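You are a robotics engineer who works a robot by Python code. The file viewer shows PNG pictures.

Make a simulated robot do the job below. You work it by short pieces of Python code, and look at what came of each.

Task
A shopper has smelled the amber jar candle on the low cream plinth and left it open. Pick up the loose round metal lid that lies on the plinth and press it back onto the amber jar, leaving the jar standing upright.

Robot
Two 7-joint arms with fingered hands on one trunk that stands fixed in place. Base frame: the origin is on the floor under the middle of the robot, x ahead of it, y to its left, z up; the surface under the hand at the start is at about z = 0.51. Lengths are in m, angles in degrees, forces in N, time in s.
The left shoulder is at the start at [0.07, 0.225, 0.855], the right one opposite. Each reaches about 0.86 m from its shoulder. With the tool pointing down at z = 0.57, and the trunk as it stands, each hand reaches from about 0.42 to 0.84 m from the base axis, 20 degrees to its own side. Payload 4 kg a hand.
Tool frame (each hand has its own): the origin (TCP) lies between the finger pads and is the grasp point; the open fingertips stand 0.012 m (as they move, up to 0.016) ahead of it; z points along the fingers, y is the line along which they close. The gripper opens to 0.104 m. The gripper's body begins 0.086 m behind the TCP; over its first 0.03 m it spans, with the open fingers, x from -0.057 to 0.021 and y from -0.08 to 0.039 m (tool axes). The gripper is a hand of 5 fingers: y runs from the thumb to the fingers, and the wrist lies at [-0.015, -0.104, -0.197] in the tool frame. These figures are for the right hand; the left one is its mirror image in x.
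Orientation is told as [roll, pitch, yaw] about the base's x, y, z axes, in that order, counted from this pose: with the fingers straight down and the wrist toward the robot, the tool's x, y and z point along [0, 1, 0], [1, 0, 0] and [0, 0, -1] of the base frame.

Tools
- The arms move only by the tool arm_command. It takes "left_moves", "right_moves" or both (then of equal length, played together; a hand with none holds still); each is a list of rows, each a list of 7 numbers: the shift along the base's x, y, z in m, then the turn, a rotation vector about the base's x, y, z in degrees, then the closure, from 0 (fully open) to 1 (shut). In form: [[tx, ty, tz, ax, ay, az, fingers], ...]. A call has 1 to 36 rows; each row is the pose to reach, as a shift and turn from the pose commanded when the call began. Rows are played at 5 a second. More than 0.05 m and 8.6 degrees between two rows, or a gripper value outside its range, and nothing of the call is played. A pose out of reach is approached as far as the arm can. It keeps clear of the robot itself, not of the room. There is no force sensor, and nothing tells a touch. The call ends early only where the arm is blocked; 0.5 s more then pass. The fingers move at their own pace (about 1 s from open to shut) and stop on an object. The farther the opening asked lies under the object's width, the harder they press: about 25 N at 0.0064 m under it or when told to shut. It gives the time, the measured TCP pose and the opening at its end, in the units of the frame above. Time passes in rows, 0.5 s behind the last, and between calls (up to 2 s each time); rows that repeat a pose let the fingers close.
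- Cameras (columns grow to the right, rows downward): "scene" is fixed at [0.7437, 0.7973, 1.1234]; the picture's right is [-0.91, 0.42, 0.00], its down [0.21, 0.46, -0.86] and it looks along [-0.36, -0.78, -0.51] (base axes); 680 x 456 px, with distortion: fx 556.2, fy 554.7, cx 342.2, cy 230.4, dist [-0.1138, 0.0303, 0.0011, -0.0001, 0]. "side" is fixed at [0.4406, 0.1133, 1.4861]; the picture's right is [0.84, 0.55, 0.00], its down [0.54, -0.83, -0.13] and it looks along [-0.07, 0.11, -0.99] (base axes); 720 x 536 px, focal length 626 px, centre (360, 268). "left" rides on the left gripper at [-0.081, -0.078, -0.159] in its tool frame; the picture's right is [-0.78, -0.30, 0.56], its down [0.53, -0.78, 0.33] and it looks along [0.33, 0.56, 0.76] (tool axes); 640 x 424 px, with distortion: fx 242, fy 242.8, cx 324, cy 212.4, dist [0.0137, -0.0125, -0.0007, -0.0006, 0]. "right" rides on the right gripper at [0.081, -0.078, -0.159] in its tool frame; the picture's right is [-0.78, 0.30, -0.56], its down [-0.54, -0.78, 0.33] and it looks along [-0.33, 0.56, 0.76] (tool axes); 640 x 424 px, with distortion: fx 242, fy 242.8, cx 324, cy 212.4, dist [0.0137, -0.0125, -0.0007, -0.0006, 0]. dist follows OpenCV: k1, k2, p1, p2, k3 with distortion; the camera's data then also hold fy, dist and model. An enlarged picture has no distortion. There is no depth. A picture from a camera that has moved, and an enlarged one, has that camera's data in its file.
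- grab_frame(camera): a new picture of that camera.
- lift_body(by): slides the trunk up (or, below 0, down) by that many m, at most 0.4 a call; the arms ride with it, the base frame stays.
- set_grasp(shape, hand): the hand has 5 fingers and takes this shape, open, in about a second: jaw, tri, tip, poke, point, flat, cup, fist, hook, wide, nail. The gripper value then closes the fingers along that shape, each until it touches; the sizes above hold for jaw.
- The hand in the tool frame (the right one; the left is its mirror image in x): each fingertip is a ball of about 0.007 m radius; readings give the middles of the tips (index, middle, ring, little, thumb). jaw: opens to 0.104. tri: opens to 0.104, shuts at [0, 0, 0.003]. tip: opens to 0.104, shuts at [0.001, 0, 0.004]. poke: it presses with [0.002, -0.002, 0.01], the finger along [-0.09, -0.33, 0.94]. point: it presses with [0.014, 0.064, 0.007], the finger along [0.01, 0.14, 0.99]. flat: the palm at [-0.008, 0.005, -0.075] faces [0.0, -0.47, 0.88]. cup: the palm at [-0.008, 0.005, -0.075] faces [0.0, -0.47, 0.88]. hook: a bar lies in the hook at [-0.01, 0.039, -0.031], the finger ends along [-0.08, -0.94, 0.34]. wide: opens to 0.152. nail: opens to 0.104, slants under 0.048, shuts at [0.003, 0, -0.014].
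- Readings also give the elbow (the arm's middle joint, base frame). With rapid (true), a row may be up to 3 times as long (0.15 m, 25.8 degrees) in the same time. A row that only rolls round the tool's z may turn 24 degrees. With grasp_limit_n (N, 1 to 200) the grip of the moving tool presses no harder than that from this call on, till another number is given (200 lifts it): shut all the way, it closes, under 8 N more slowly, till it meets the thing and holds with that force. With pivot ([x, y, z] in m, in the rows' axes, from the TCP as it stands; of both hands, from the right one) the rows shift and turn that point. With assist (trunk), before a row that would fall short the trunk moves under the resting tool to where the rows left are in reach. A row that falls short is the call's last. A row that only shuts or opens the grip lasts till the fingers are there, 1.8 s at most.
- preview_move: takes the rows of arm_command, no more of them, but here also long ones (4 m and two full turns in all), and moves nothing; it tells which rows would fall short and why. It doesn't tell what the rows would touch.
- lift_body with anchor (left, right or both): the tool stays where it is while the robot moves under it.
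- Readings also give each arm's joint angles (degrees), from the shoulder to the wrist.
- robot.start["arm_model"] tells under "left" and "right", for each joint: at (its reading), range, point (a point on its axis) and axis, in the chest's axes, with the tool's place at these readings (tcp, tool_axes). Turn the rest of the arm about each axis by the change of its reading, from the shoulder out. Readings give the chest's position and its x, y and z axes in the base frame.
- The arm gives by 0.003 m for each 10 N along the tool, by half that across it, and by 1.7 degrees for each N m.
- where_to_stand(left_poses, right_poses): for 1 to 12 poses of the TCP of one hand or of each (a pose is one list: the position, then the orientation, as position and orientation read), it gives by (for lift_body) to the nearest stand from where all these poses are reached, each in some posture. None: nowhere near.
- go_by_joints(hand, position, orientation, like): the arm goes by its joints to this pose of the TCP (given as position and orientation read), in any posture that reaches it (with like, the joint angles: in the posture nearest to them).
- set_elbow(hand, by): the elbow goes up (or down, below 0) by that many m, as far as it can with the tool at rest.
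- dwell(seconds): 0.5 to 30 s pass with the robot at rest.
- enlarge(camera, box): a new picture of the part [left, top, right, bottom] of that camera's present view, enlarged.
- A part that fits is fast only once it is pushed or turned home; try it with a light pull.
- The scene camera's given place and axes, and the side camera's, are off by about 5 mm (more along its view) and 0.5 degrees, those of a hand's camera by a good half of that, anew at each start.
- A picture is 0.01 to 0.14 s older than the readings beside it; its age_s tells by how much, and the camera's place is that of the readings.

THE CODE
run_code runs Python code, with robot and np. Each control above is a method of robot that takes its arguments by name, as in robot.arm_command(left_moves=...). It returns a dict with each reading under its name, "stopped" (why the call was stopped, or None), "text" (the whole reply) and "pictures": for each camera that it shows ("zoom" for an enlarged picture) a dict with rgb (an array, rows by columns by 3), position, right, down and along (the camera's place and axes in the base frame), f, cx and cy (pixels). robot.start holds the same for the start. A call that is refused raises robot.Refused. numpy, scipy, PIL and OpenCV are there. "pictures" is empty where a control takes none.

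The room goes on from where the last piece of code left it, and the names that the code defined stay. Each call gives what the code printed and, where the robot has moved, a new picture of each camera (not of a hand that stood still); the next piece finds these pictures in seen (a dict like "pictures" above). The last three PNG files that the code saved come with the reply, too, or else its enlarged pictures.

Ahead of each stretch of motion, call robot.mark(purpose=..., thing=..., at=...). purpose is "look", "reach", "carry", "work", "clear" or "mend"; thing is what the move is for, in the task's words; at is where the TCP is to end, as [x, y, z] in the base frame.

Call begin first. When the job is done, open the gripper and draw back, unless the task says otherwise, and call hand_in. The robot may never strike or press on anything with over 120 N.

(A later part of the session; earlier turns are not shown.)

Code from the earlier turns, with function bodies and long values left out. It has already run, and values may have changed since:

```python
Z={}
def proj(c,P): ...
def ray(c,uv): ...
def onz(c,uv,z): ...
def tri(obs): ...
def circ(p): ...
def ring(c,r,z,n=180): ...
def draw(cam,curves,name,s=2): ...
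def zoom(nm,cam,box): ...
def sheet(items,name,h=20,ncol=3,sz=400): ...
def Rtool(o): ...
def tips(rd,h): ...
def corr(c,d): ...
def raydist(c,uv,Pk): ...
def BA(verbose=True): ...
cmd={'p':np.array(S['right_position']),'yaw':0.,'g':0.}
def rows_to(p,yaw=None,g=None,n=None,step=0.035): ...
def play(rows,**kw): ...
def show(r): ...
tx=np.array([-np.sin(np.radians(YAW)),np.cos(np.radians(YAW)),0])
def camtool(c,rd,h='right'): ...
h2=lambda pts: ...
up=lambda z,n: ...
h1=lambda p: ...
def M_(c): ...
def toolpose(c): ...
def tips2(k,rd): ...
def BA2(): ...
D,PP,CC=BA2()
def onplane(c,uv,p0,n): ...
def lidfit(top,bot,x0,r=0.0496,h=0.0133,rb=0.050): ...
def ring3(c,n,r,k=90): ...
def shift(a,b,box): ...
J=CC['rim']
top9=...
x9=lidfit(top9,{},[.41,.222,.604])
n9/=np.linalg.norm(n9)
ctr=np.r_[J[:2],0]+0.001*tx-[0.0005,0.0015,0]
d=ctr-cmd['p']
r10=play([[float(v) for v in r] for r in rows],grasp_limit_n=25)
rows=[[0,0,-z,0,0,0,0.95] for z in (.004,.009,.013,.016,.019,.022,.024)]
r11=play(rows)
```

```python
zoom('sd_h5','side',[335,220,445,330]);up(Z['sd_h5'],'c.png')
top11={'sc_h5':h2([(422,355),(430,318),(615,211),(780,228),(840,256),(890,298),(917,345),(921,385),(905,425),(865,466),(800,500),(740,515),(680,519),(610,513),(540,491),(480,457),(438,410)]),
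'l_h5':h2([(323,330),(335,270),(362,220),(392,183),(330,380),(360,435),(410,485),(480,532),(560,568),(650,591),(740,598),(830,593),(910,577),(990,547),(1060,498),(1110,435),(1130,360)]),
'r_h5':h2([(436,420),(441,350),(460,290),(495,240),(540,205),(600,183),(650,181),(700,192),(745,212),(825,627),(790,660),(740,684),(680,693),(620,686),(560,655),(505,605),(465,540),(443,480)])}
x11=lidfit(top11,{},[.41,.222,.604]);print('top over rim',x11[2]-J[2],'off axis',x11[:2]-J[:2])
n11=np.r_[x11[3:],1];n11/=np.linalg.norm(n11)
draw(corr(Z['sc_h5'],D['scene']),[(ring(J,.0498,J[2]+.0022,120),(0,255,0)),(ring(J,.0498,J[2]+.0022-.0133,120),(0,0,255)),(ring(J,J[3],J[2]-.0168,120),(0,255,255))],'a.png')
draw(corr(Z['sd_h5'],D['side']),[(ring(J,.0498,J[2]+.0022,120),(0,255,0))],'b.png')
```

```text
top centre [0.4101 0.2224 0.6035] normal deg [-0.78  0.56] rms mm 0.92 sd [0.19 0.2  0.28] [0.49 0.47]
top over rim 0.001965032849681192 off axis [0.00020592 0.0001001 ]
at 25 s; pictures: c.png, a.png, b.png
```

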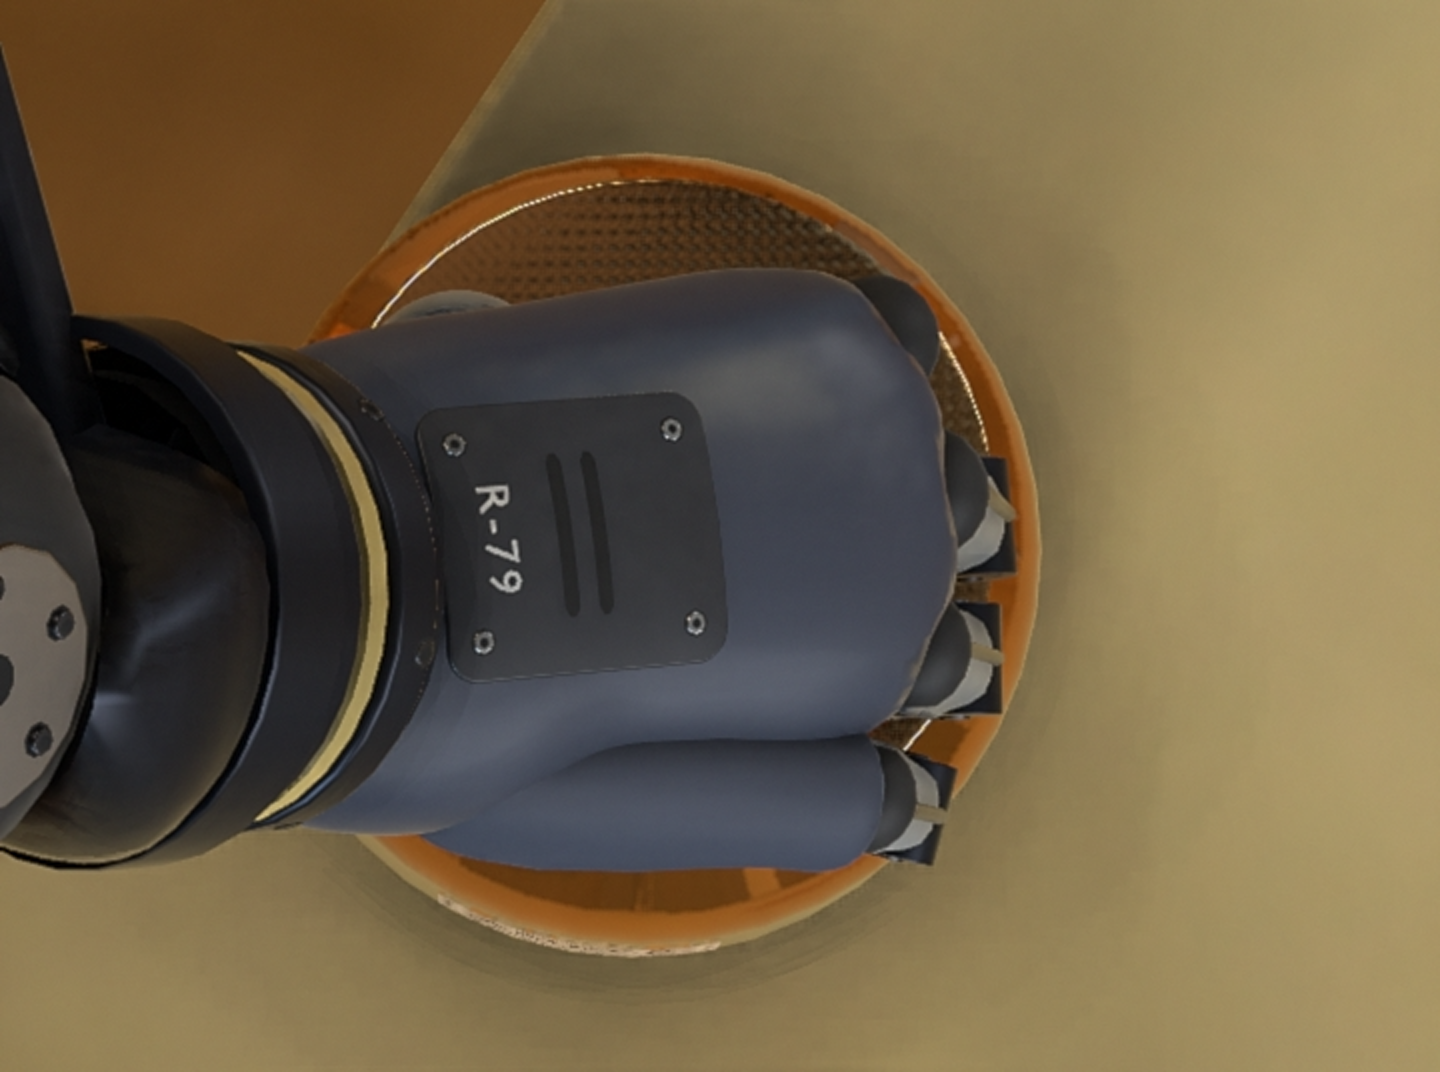

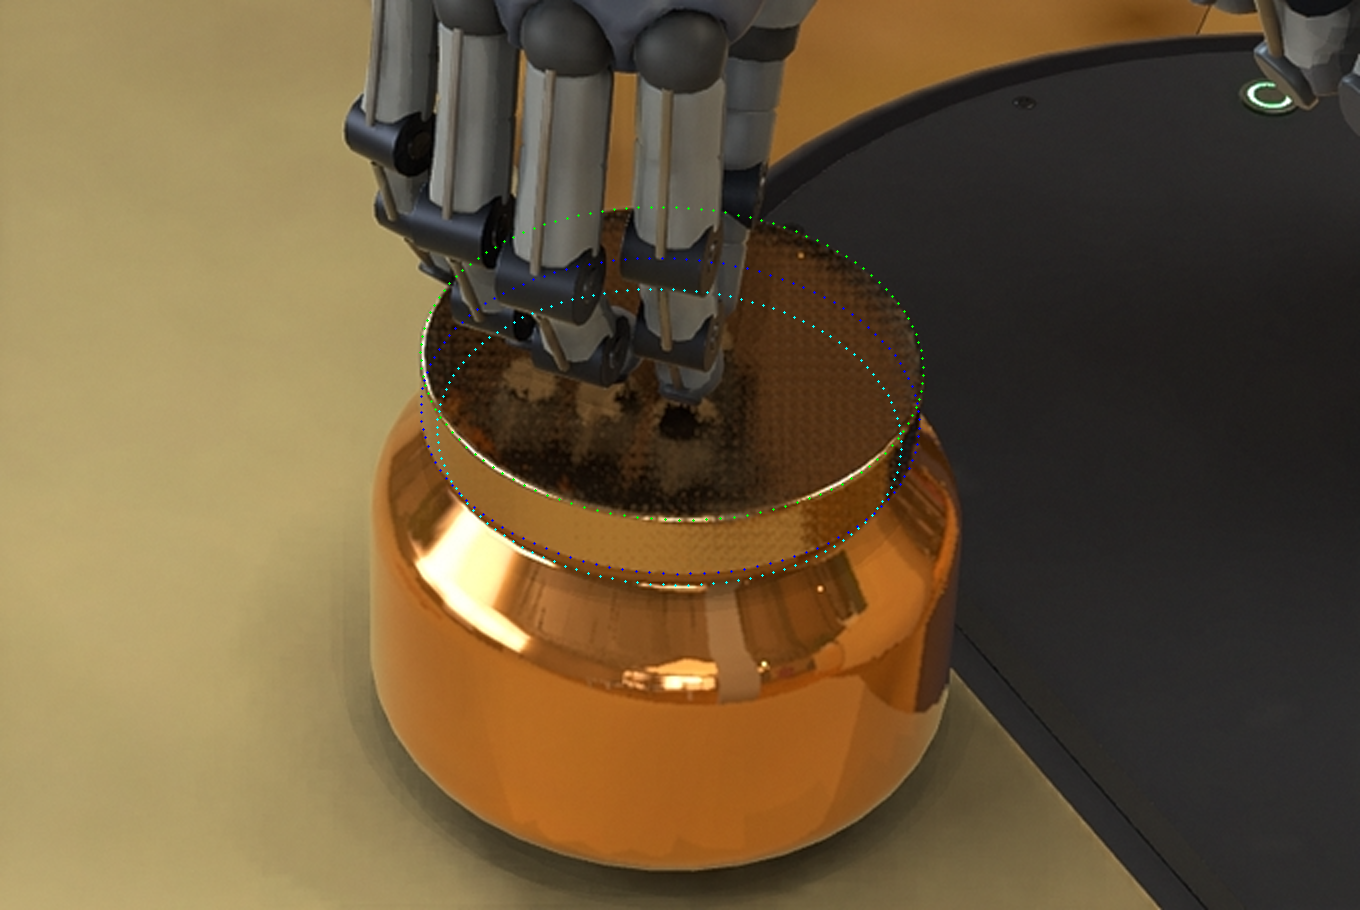

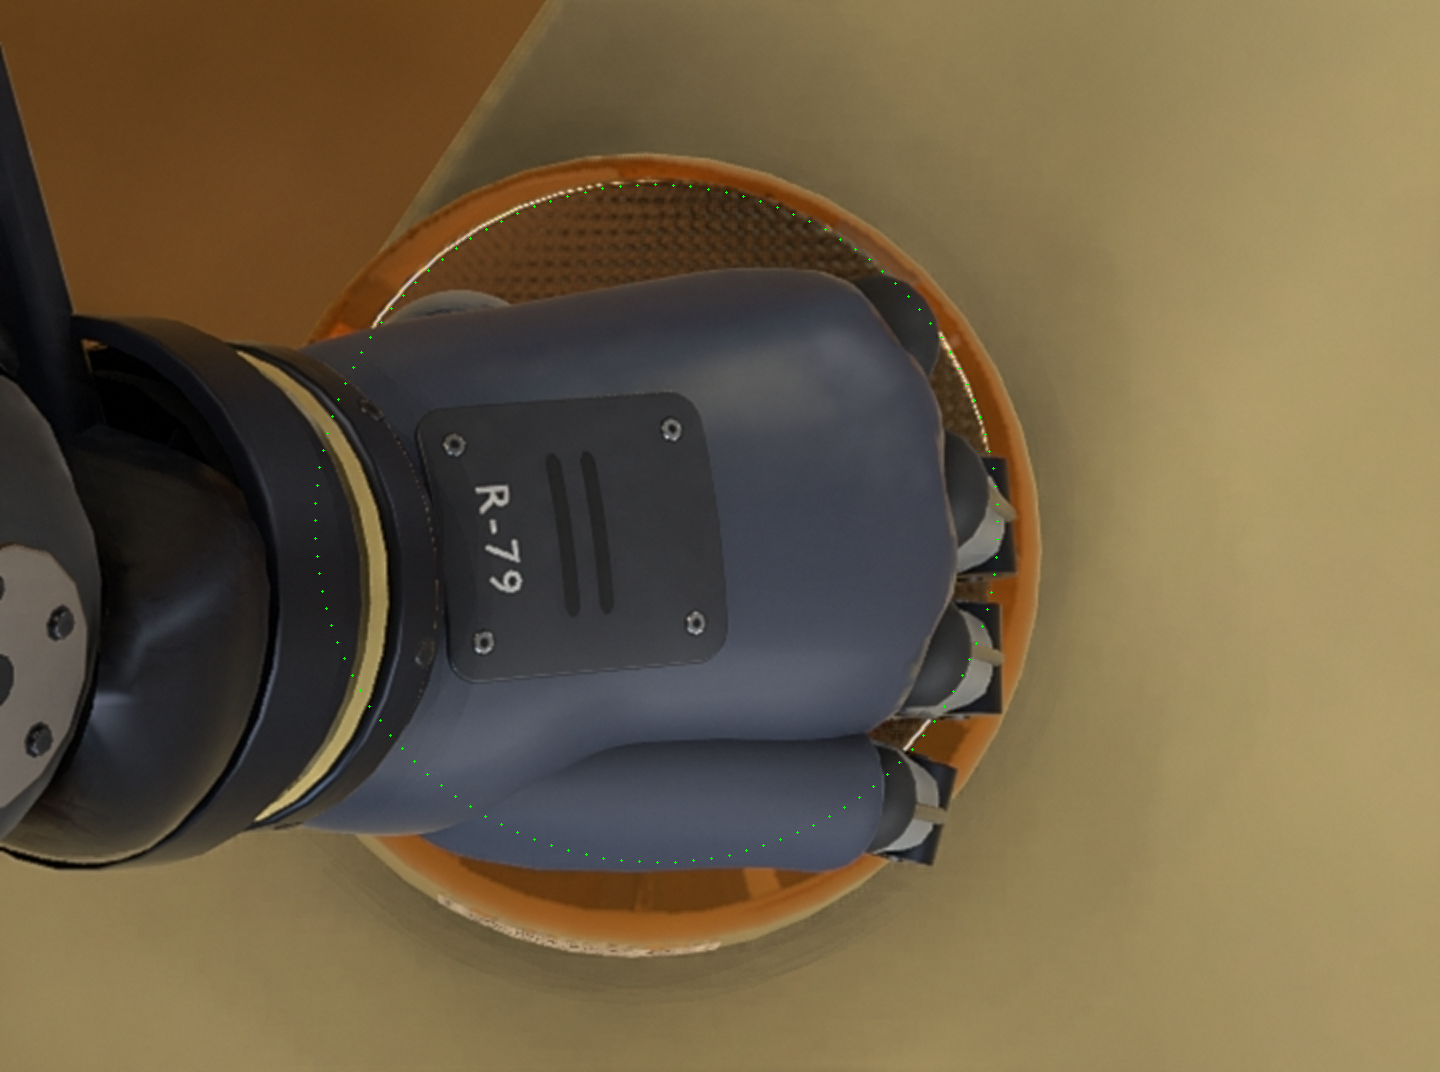

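```python
end=np.array([0.47,0.06,0.75]);d=end-cmd['p']
robot.mark(purpose='clear',thing='amber jar candle',at=[float(v) for v in end])
prof=[(0,.008,.95),(0,.02,.95),(.02,.04,.85),(.1,.066,.68),(.25,.092,.5),(.45,.114,.32),(.66,.131,.15),(.85,.142,0),(.96,.146,0),(1,.147,0)]
rows=[[float(v) for v in (d[0]*a,d[1]*a,z,-2.3*a,0,0,g)] for a,z,g in prof]
r12=play(rows)
up(zoom('sc_f','scene',[325,270,445,380]),'a.png')
up(zoom('sd_f','side',[325,220,440,335]),'b.png');up(zoom('l_f2','left',[505,160,640,280]),'c.png')
for k,k0,boxes in (('sd_f','sd_jar',[(430,60,560,200),(230,400,420,470)]),):
    for b in boxes: print(shift(Z[k0]['rgb'],Z[k]['rgb'],b))
```

```text
stopped None t 27.2 cmd [0.47 0.06 0.75]
right_position [0.4715, 0.0606, 0.7509]
right_orientation [0.3, 0.1, 39.9]
right_grip_width 0.1487
right_fingertips [[0.0062, 0.0822, -0.0128], [-0.0107, 0.0824, -0.0118], [-0.0282, 0.079, -0.0127], [-0.0452, 0.0751, -0.0357], [-0.0003, -0.0821, -0.0131]]
right_joint angles [95.1, 20.1, -77.4, 109.2, 71.1, -77.8, 50.7]
right_elbow [0.3863, -0.3233, 0.8817]
chest position [0.0004, 0.0006, 0.85]
[ 9.27 -8.61]
[0.13 0.01]
at 27 s; pictures: scene, right, side, a.png, b.png, c.png
```

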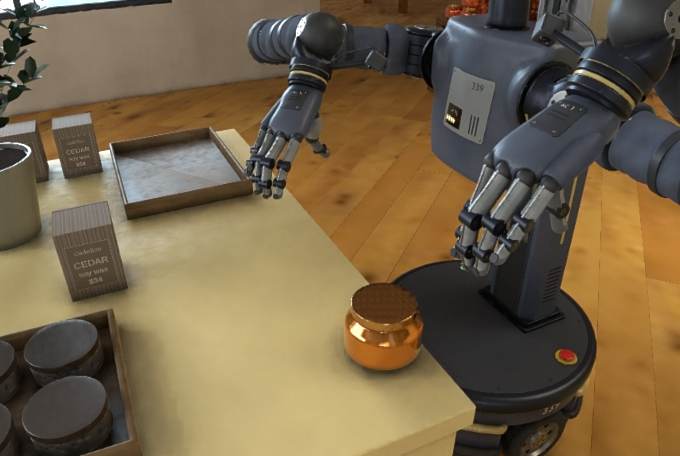

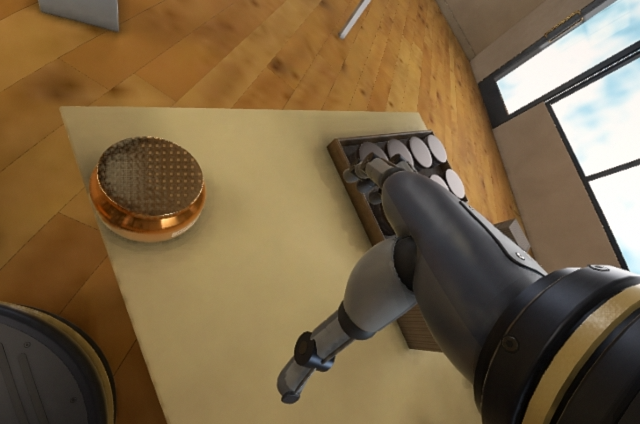

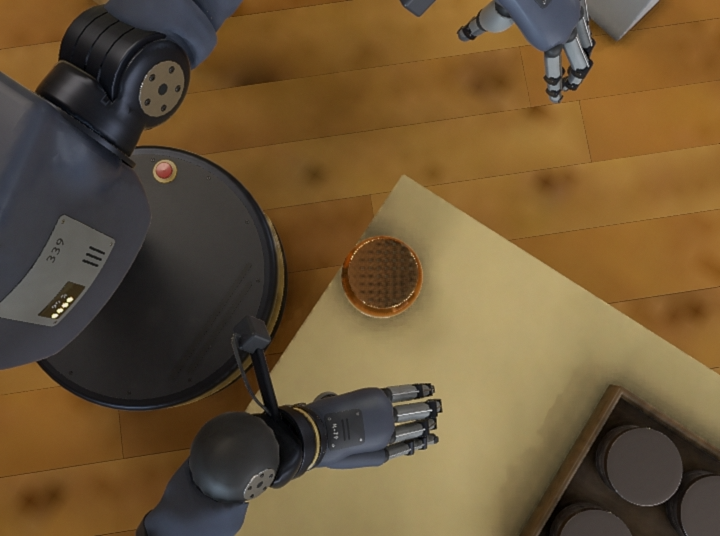

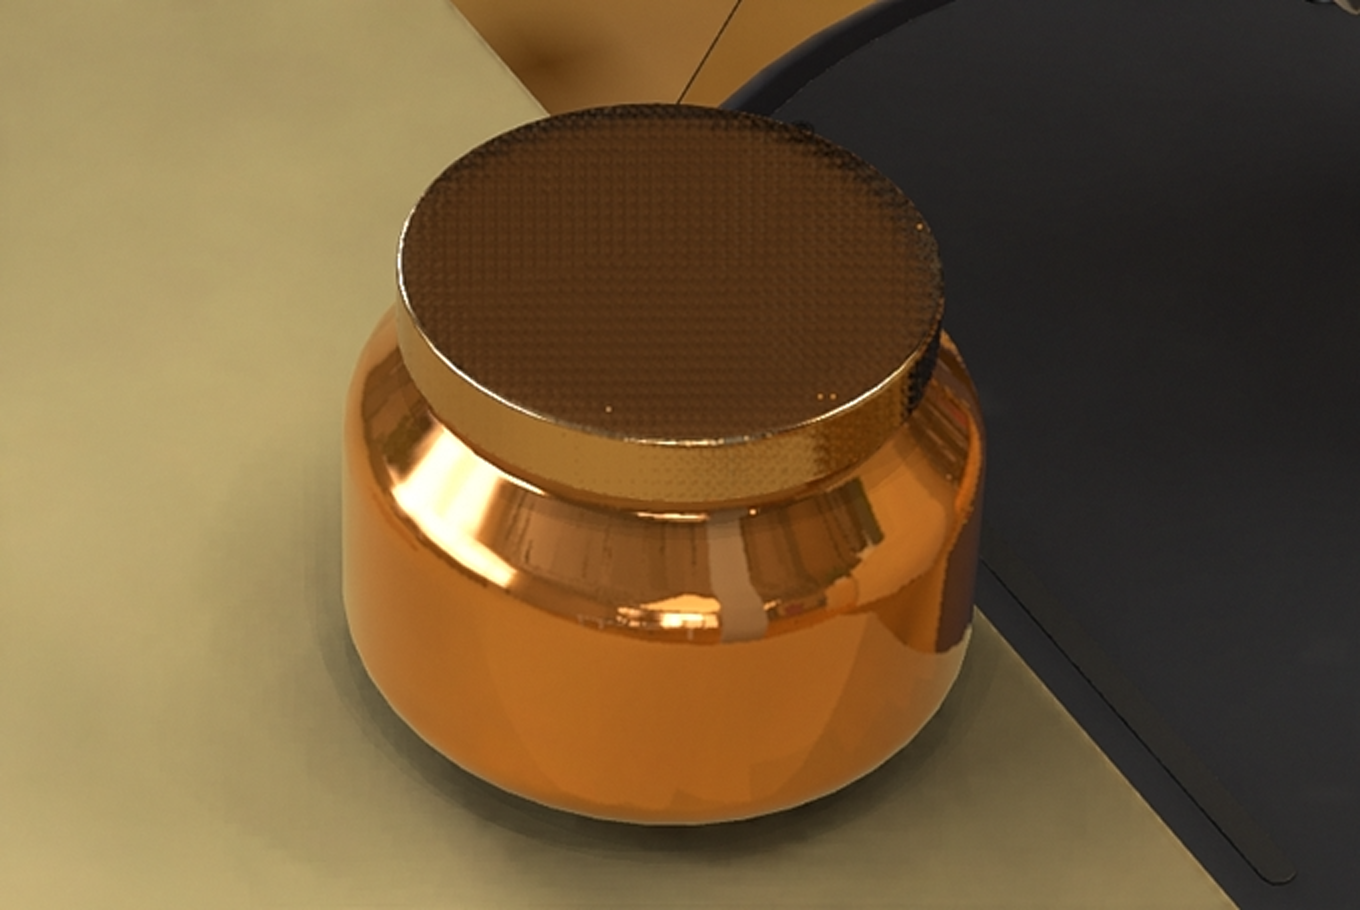

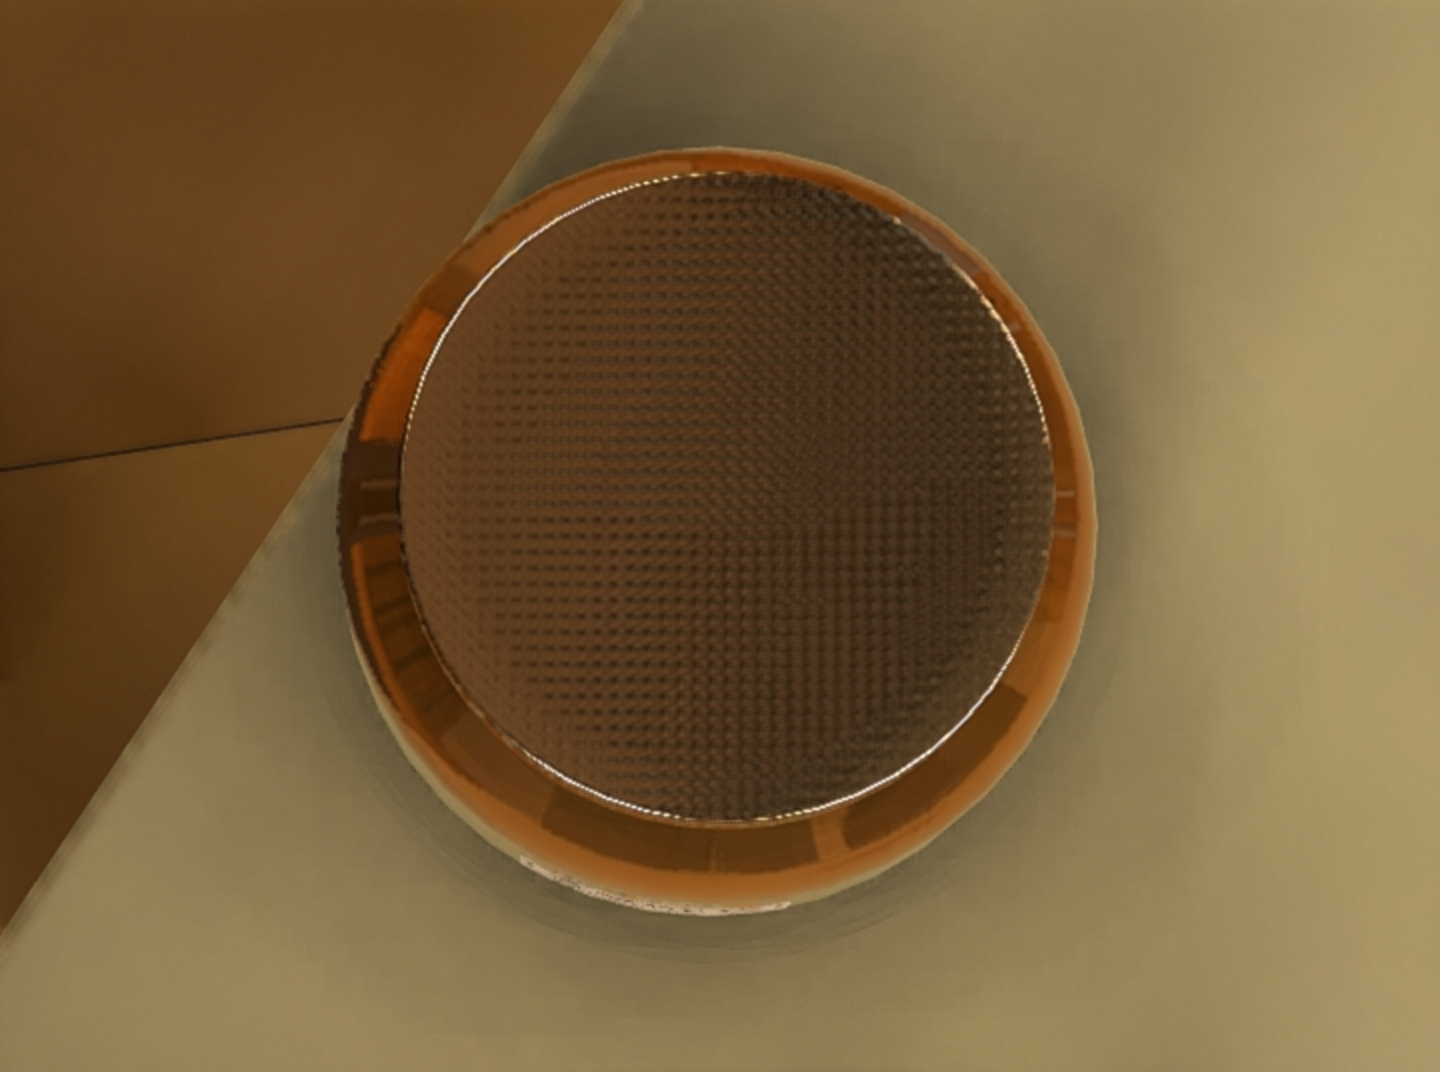

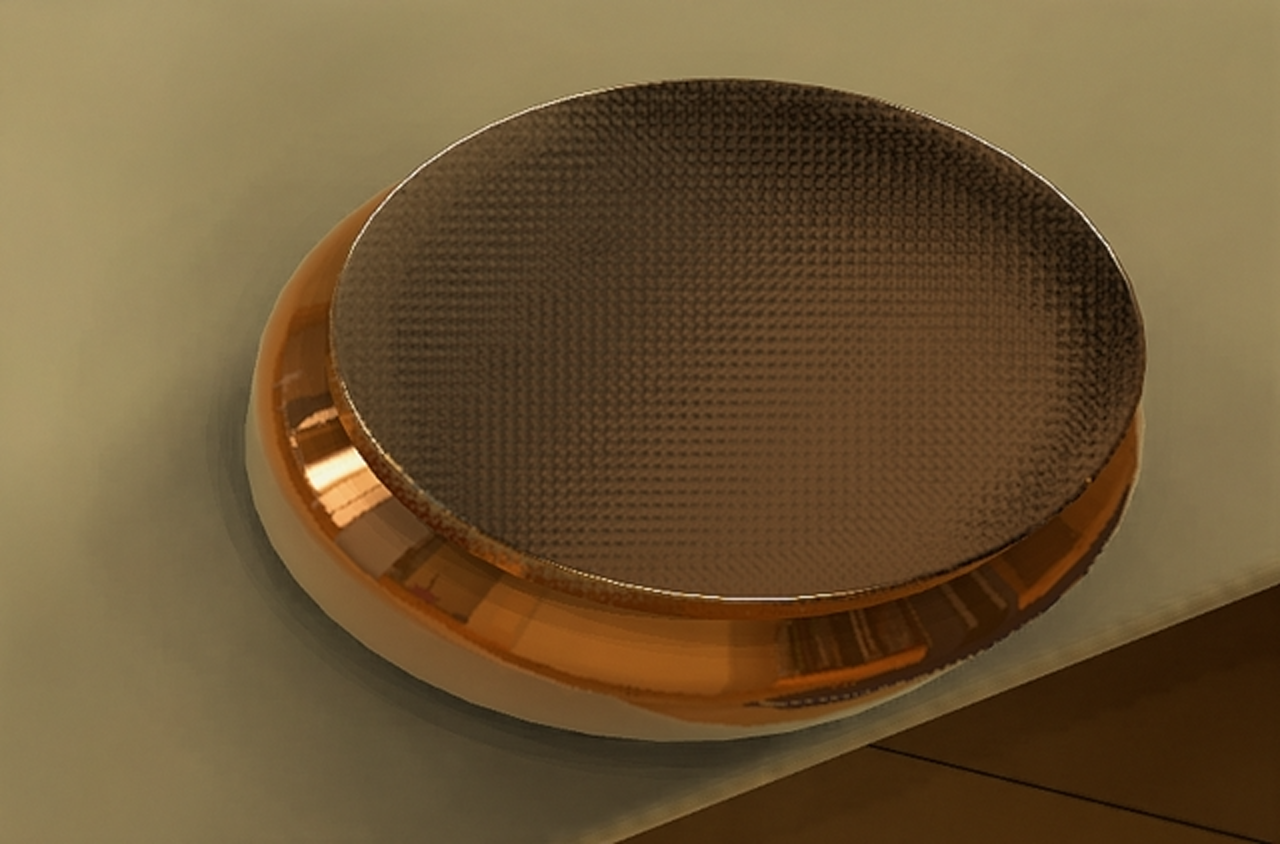

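```python
topf={'sc_f':h2([(399,262),(412,213),(450,165),(510,128),(580,108),(660,103),(740,111),(830,141),(895,187),(932,240),(943,290),(928,338),(885,383),(820,419),(740,440),(670,443),(590,433),(510,405),(445,360),(408,308)]),
'sd_f':h2([(401,490),(412,410),(450,322),(510,254),(590,202),(670,177),(740,172),(820,185),(900,220),(980,290),(1030,375),(1053,480),(1047,555),(1015,650),(950,735),(870,790),(780,818),(690,821),(600,797),(520,748),(450,670),(412,580)]),
'l_f2':h2([(333,320),(346,262),(390,193),(460,141),(550,103),(640,83),(730,79),(830,88),(930,116),(1020,162),(1090,222),(1133,290),(1145,360),(1130,425),(1085,487),(1000,549),(910,583),(820,598),(730,599),(640,588),(550,562),(470,524),(400,468),(350,400)])}
xf=lidfit(topf,{},[.41,.222,.604]);print('top over rim',xf[2]-J[2],'off axis',xf[:2]-J[:2])
```

```text
top centre [0.4103 0.2227 0.6043] normal deg [-0.23  0.17] rms mm 0.56 sd [0.1  0.12 0.16] [0.27 0.2 ]
top over rim 0.0027955487569344406 off axis [0.0003864  0.00043668]
at 27 s; pictures: none, as the robot has not moved
```

Request:
hand_in()

```text
Handed in.
```

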